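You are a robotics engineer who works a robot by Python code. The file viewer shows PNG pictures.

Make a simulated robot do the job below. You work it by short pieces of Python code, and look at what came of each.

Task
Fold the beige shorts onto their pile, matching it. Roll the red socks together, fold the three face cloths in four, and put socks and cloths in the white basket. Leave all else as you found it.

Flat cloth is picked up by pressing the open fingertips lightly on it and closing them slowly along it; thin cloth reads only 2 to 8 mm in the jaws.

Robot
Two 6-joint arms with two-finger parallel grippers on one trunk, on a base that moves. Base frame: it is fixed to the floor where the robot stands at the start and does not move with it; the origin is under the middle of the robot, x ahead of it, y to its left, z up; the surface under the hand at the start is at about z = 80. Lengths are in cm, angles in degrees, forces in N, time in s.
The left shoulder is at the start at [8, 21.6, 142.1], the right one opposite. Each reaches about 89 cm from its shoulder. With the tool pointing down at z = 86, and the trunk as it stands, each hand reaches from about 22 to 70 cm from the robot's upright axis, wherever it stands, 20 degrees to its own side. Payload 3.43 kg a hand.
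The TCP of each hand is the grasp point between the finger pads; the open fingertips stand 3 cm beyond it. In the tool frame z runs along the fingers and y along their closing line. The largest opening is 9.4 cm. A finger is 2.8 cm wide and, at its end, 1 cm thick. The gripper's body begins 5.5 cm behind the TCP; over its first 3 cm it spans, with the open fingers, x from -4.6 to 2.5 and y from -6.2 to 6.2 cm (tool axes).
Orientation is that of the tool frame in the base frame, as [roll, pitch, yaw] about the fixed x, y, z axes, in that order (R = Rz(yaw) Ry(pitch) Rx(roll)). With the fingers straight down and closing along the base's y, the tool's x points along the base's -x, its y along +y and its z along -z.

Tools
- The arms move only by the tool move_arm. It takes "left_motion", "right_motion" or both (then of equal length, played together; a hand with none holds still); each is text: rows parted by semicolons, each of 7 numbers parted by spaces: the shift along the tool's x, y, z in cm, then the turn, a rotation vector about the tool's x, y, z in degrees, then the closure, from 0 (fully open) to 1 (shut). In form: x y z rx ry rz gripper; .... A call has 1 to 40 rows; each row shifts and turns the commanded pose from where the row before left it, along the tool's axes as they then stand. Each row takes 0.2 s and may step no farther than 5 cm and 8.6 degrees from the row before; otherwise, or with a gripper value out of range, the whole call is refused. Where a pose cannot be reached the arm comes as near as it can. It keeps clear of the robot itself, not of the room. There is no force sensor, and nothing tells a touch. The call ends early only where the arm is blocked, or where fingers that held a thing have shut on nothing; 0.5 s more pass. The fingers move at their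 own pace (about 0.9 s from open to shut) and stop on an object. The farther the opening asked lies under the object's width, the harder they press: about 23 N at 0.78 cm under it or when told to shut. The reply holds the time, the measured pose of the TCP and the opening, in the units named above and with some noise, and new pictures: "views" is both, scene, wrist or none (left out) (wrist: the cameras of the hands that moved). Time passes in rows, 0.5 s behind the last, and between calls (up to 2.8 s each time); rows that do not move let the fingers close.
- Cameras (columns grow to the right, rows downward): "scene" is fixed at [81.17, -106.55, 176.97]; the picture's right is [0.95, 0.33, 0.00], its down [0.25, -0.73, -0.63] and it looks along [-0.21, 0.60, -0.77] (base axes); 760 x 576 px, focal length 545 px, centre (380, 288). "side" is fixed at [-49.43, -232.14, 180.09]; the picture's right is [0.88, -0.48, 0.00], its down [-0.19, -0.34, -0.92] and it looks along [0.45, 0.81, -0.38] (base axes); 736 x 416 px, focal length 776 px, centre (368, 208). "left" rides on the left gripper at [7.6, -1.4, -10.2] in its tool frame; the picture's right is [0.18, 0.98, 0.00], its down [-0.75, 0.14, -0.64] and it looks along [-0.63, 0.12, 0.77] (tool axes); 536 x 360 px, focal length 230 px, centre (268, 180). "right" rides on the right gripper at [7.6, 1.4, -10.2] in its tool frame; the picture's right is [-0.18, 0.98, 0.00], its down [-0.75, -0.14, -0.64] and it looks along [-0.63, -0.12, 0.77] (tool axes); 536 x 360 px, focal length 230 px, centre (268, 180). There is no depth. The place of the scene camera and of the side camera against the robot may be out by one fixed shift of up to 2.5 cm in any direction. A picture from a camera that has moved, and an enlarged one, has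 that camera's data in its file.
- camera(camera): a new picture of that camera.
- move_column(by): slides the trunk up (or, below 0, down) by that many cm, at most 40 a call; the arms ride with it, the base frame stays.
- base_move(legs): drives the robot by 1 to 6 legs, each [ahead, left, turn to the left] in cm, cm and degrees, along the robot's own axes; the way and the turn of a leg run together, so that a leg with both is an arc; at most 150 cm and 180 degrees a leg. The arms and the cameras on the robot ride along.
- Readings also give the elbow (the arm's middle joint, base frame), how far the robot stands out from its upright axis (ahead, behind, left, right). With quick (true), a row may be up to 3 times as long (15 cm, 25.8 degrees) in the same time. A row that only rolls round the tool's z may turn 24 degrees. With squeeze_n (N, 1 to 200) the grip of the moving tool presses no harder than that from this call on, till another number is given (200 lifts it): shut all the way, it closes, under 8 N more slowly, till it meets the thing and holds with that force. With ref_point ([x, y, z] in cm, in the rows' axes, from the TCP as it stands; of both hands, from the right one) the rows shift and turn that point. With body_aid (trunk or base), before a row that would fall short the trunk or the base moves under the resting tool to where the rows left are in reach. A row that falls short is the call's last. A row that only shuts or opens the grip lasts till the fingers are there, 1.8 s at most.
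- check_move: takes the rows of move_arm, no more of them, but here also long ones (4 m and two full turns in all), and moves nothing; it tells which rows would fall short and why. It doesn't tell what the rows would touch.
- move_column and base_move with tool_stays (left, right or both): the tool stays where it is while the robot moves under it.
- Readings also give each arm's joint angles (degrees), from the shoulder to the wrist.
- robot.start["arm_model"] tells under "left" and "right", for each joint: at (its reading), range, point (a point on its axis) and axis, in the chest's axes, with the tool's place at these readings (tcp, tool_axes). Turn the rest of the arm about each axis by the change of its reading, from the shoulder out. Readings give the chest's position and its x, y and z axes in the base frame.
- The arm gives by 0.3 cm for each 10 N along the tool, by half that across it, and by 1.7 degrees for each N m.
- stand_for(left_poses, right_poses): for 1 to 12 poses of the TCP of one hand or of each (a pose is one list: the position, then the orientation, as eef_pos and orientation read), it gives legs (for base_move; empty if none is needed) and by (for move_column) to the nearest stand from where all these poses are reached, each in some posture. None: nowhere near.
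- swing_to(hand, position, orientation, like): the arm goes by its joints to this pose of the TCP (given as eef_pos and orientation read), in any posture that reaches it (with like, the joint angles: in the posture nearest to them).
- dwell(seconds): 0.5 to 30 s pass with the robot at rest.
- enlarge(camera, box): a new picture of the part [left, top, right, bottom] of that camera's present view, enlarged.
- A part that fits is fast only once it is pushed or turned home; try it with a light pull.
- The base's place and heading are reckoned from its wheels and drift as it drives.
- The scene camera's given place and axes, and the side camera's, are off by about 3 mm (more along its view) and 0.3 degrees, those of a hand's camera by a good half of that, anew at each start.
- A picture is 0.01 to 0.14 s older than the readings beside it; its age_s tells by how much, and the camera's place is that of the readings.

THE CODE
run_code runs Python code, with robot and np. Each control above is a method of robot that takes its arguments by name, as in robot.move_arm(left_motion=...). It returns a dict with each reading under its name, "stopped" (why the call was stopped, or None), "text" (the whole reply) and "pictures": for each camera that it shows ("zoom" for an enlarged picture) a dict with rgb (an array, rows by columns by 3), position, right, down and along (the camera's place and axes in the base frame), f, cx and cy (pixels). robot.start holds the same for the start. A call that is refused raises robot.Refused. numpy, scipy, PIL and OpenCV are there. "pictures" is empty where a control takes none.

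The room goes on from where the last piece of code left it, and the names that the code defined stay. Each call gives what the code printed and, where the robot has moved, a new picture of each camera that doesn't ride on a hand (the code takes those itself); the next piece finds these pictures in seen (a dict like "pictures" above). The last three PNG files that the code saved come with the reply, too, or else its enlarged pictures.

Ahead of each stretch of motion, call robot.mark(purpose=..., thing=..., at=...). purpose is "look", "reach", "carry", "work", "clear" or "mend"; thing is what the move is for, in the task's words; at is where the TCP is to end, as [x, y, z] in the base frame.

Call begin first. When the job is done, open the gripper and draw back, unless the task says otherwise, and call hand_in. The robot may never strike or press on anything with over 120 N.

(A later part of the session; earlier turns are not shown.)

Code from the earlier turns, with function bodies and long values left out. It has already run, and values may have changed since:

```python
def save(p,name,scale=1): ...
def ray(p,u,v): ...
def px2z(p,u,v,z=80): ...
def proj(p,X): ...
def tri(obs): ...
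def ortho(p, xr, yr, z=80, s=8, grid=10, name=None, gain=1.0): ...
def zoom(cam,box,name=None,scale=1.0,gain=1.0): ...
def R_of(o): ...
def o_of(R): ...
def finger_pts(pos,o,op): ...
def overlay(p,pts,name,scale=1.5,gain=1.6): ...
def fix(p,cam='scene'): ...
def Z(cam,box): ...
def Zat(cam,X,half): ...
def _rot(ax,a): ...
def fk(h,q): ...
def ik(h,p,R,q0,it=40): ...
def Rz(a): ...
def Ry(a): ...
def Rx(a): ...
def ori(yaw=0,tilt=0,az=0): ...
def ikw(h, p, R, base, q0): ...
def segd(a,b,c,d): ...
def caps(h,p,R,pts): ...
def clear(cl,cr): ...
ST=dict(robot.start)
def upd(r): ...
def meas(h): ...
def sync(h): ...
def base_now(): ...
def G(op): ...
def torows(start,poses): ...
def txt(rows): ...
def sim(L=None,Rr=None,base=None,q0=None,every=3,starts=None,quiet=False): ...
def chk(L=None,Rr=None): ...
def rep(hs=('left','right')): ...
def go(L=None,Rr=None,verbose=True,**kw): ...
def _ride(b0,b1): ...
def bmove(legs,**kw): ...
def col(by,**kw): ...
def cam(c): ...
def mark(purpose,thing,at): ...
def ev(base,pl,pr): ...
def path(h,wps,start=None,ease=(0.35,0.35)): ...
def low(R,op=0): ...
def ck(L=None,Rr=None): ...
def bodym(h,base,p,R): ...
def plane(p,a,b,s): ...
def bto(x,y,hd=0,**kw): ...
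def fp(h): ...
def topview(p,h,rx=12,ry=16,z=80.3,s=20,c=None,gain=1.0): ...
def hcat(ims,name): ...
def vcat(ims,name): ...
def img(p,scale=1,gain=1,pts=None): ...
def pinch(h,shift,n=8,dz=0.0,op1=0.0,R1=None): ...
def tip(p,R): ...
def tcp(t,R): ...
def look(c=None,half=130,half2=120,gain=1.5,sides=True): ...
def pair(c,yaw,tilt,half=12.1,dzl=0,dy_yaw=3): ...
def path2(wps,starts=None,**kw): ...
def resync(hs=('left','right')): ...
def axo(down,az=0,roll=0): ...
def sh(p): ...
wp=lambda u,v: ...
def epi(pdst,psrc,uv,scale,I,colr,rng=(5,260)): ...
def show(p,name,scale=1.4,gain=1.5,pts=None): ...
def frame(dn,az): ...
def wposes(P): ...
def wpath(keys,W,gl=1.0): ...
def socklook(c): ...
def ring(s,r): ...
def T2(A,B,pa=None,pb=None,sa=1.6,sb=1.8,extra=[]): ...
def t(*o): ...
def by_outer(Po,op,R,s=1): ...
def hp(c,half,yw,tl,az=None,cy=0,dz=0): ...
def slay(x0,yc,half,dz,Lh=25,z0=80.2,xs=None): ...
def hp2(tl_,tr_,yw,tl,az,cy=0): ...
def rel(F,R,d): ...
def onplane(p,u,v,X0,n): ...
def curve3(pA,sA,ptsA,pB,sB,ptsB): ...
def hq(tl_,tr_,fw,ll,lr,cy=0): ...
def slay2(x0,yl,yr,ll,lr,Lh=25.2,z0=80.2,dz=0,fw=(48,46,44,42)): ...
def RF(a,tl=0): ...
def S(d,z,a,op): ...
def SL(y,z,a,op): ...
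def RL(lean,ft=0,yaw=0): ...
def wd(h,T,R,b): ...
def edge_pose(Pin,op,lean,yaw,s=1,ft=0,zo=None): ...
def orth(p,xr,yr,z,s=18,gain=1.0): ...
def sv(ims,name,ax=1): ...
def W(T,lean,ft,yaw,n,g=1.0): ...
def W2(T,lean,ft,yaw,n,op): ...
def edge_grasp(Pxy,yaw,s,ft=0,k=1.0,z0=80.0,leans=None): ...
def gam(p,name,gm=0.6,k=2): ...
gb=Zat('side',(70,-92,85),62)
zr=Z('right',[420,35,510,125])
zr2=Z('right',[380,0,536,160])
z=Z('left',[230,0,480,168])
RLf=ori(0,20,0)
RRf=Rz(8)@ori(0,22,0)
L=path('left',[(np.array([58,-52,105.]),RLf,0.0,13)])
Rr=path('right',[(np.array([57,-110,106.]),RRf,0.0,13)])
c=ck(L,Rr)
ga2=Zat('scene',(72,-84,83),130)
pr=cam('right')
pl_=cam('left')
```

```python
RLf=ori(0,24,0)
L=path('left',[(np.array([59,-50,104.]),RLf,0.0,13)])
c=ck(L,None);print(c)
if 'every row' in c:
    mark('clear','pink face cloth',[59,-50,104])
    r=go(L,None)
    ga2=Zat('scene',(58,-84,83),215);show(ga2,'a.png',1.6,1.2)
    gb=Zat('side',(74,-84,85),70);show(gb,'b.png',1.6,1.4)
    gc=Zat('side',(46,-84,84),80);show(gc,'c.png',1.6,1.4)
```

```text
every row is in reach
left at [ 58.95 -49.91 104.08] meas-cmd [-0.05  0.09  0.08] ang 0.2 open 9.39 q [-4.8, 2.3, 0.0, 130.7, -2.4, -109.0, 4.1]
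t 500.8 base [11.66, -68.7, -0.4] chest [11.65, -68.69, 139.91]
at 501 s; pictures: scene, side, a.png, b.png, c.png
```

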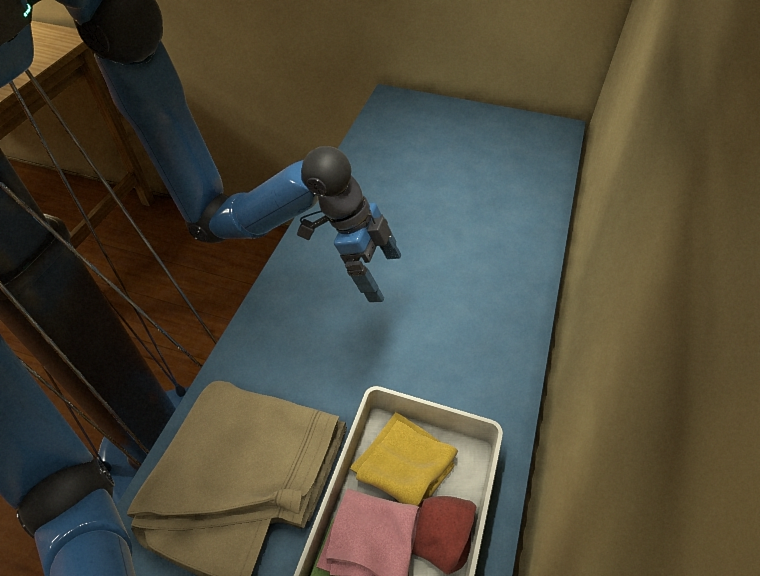

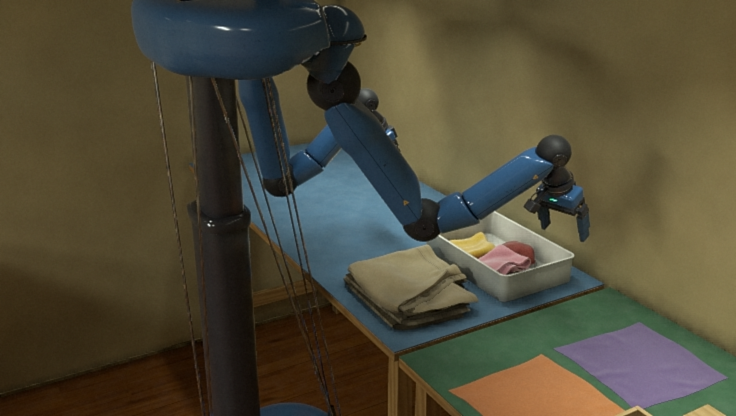

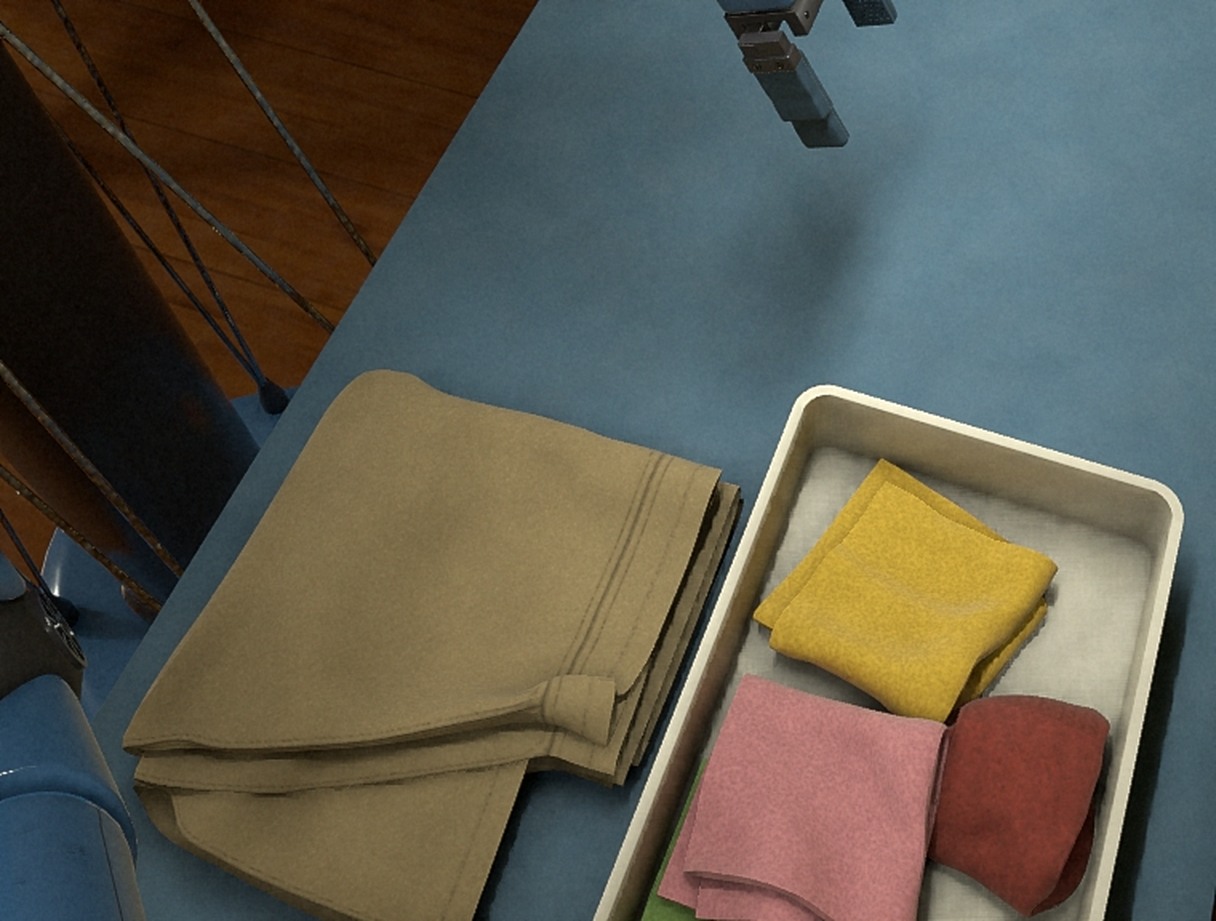

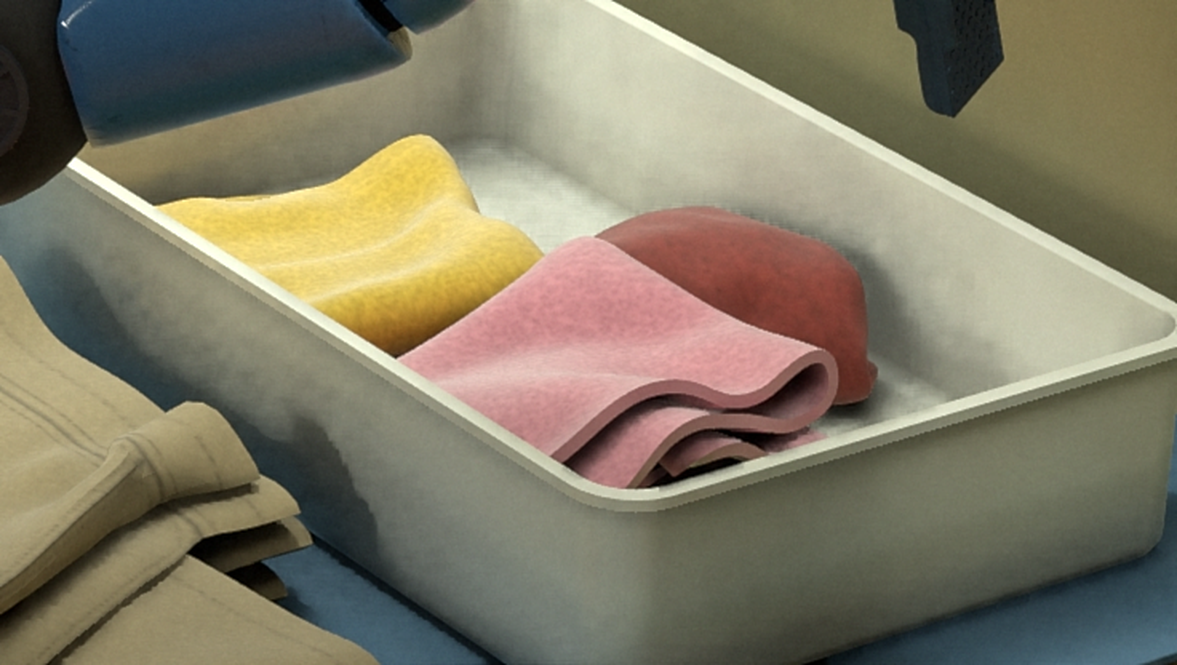

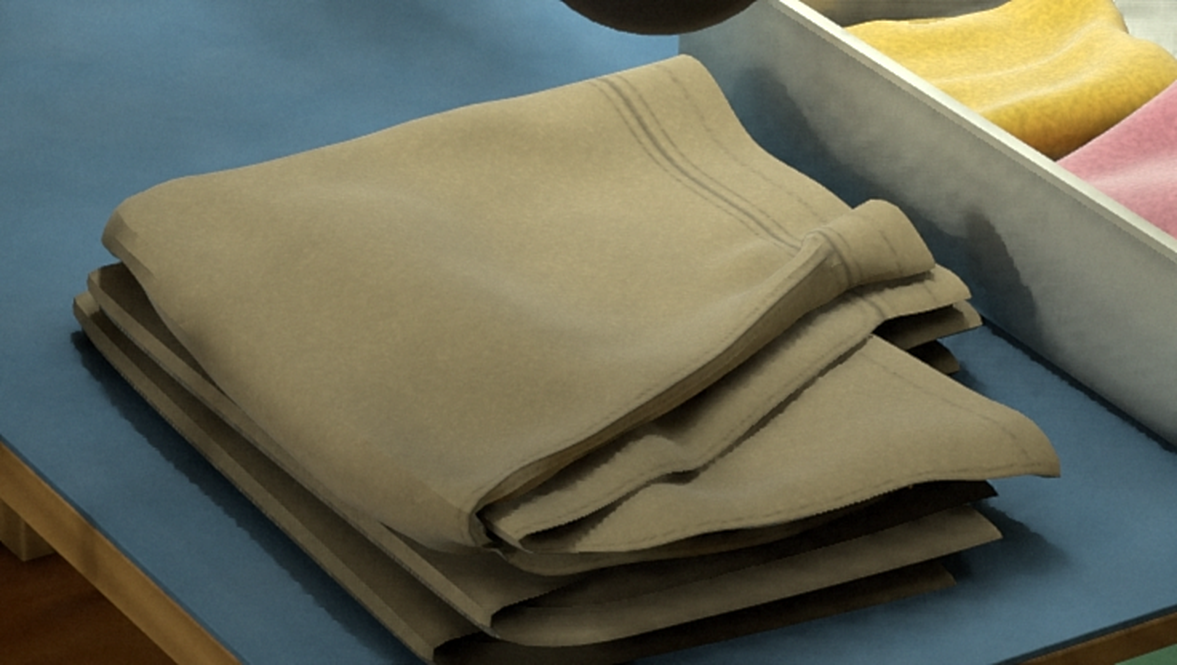

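```python
s0=robot.start['pictures'];a=cam('scene');b=cam('side')
sv([s0['scene']['rgb'],a['rgb']],'a.png');sv([s0['side']['rgb'],b['rgb']],'b.png')
sv([(s0['scene']['rgb']//2+a['rgb']//2).astype('uint8')],'c.png')
print(ST['left_opening'],ST['right_opening'])
```

```text
9.39 9.04
at 501 s; pictures: a.png, b.png, c.png
```

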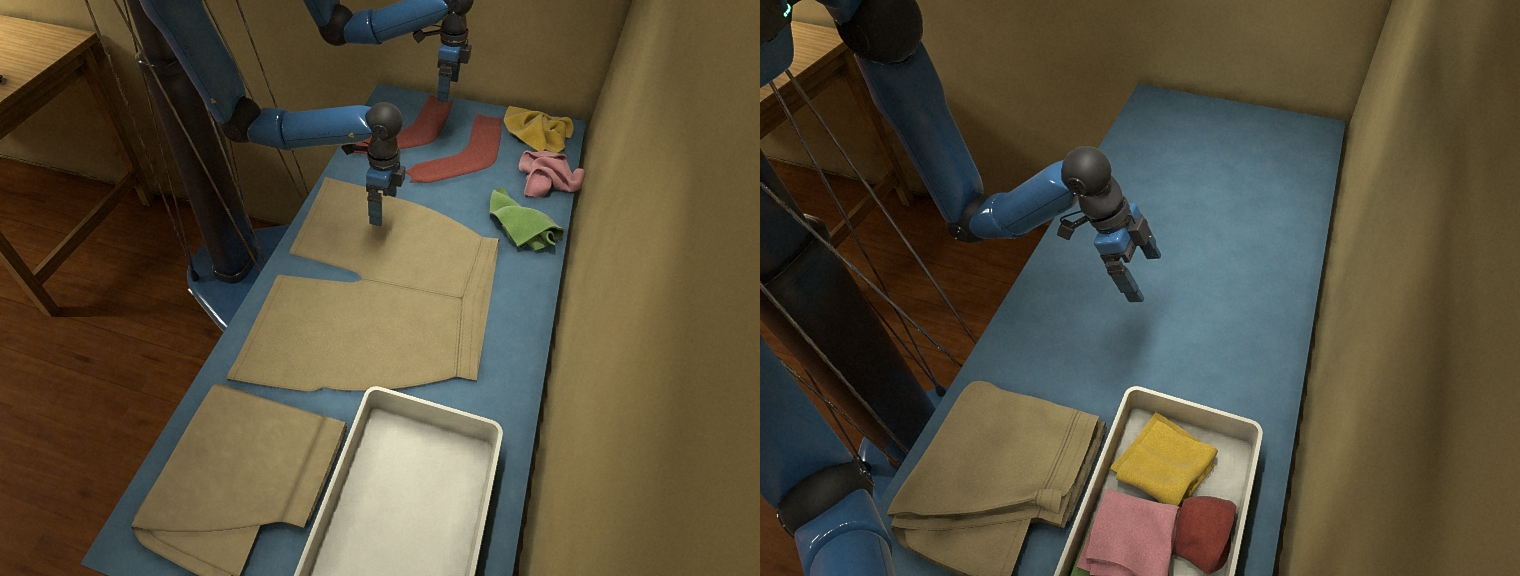

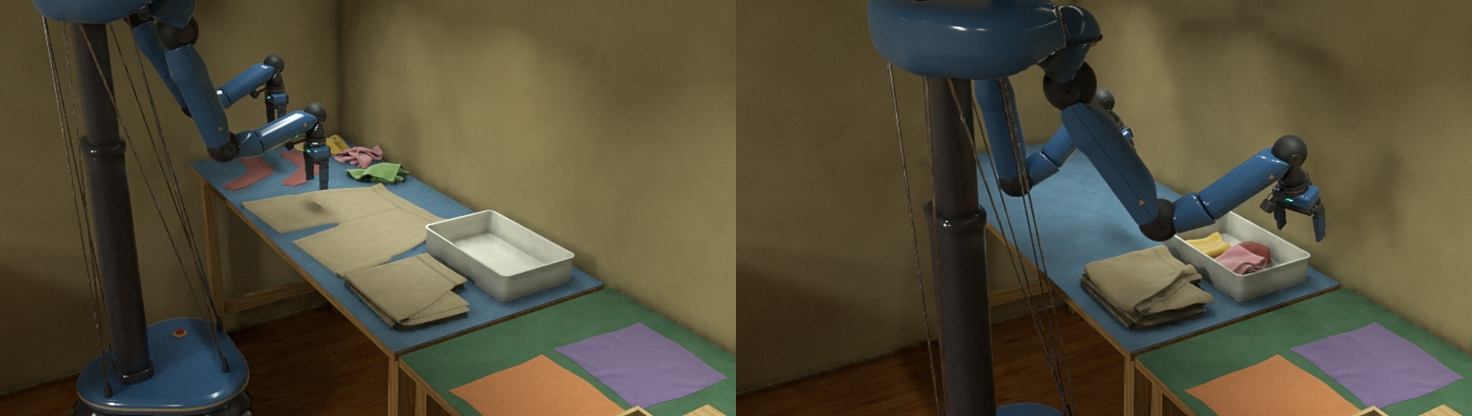

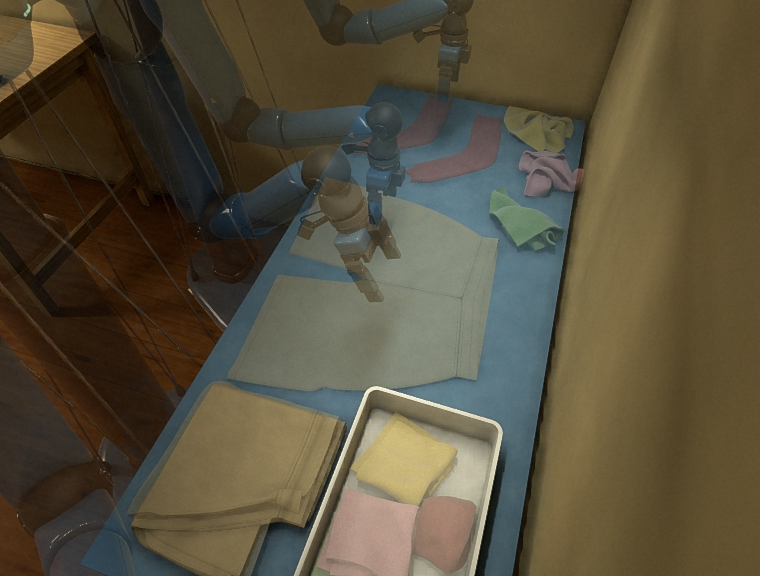

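Request:
hand_in()

```text
Handed in.
```

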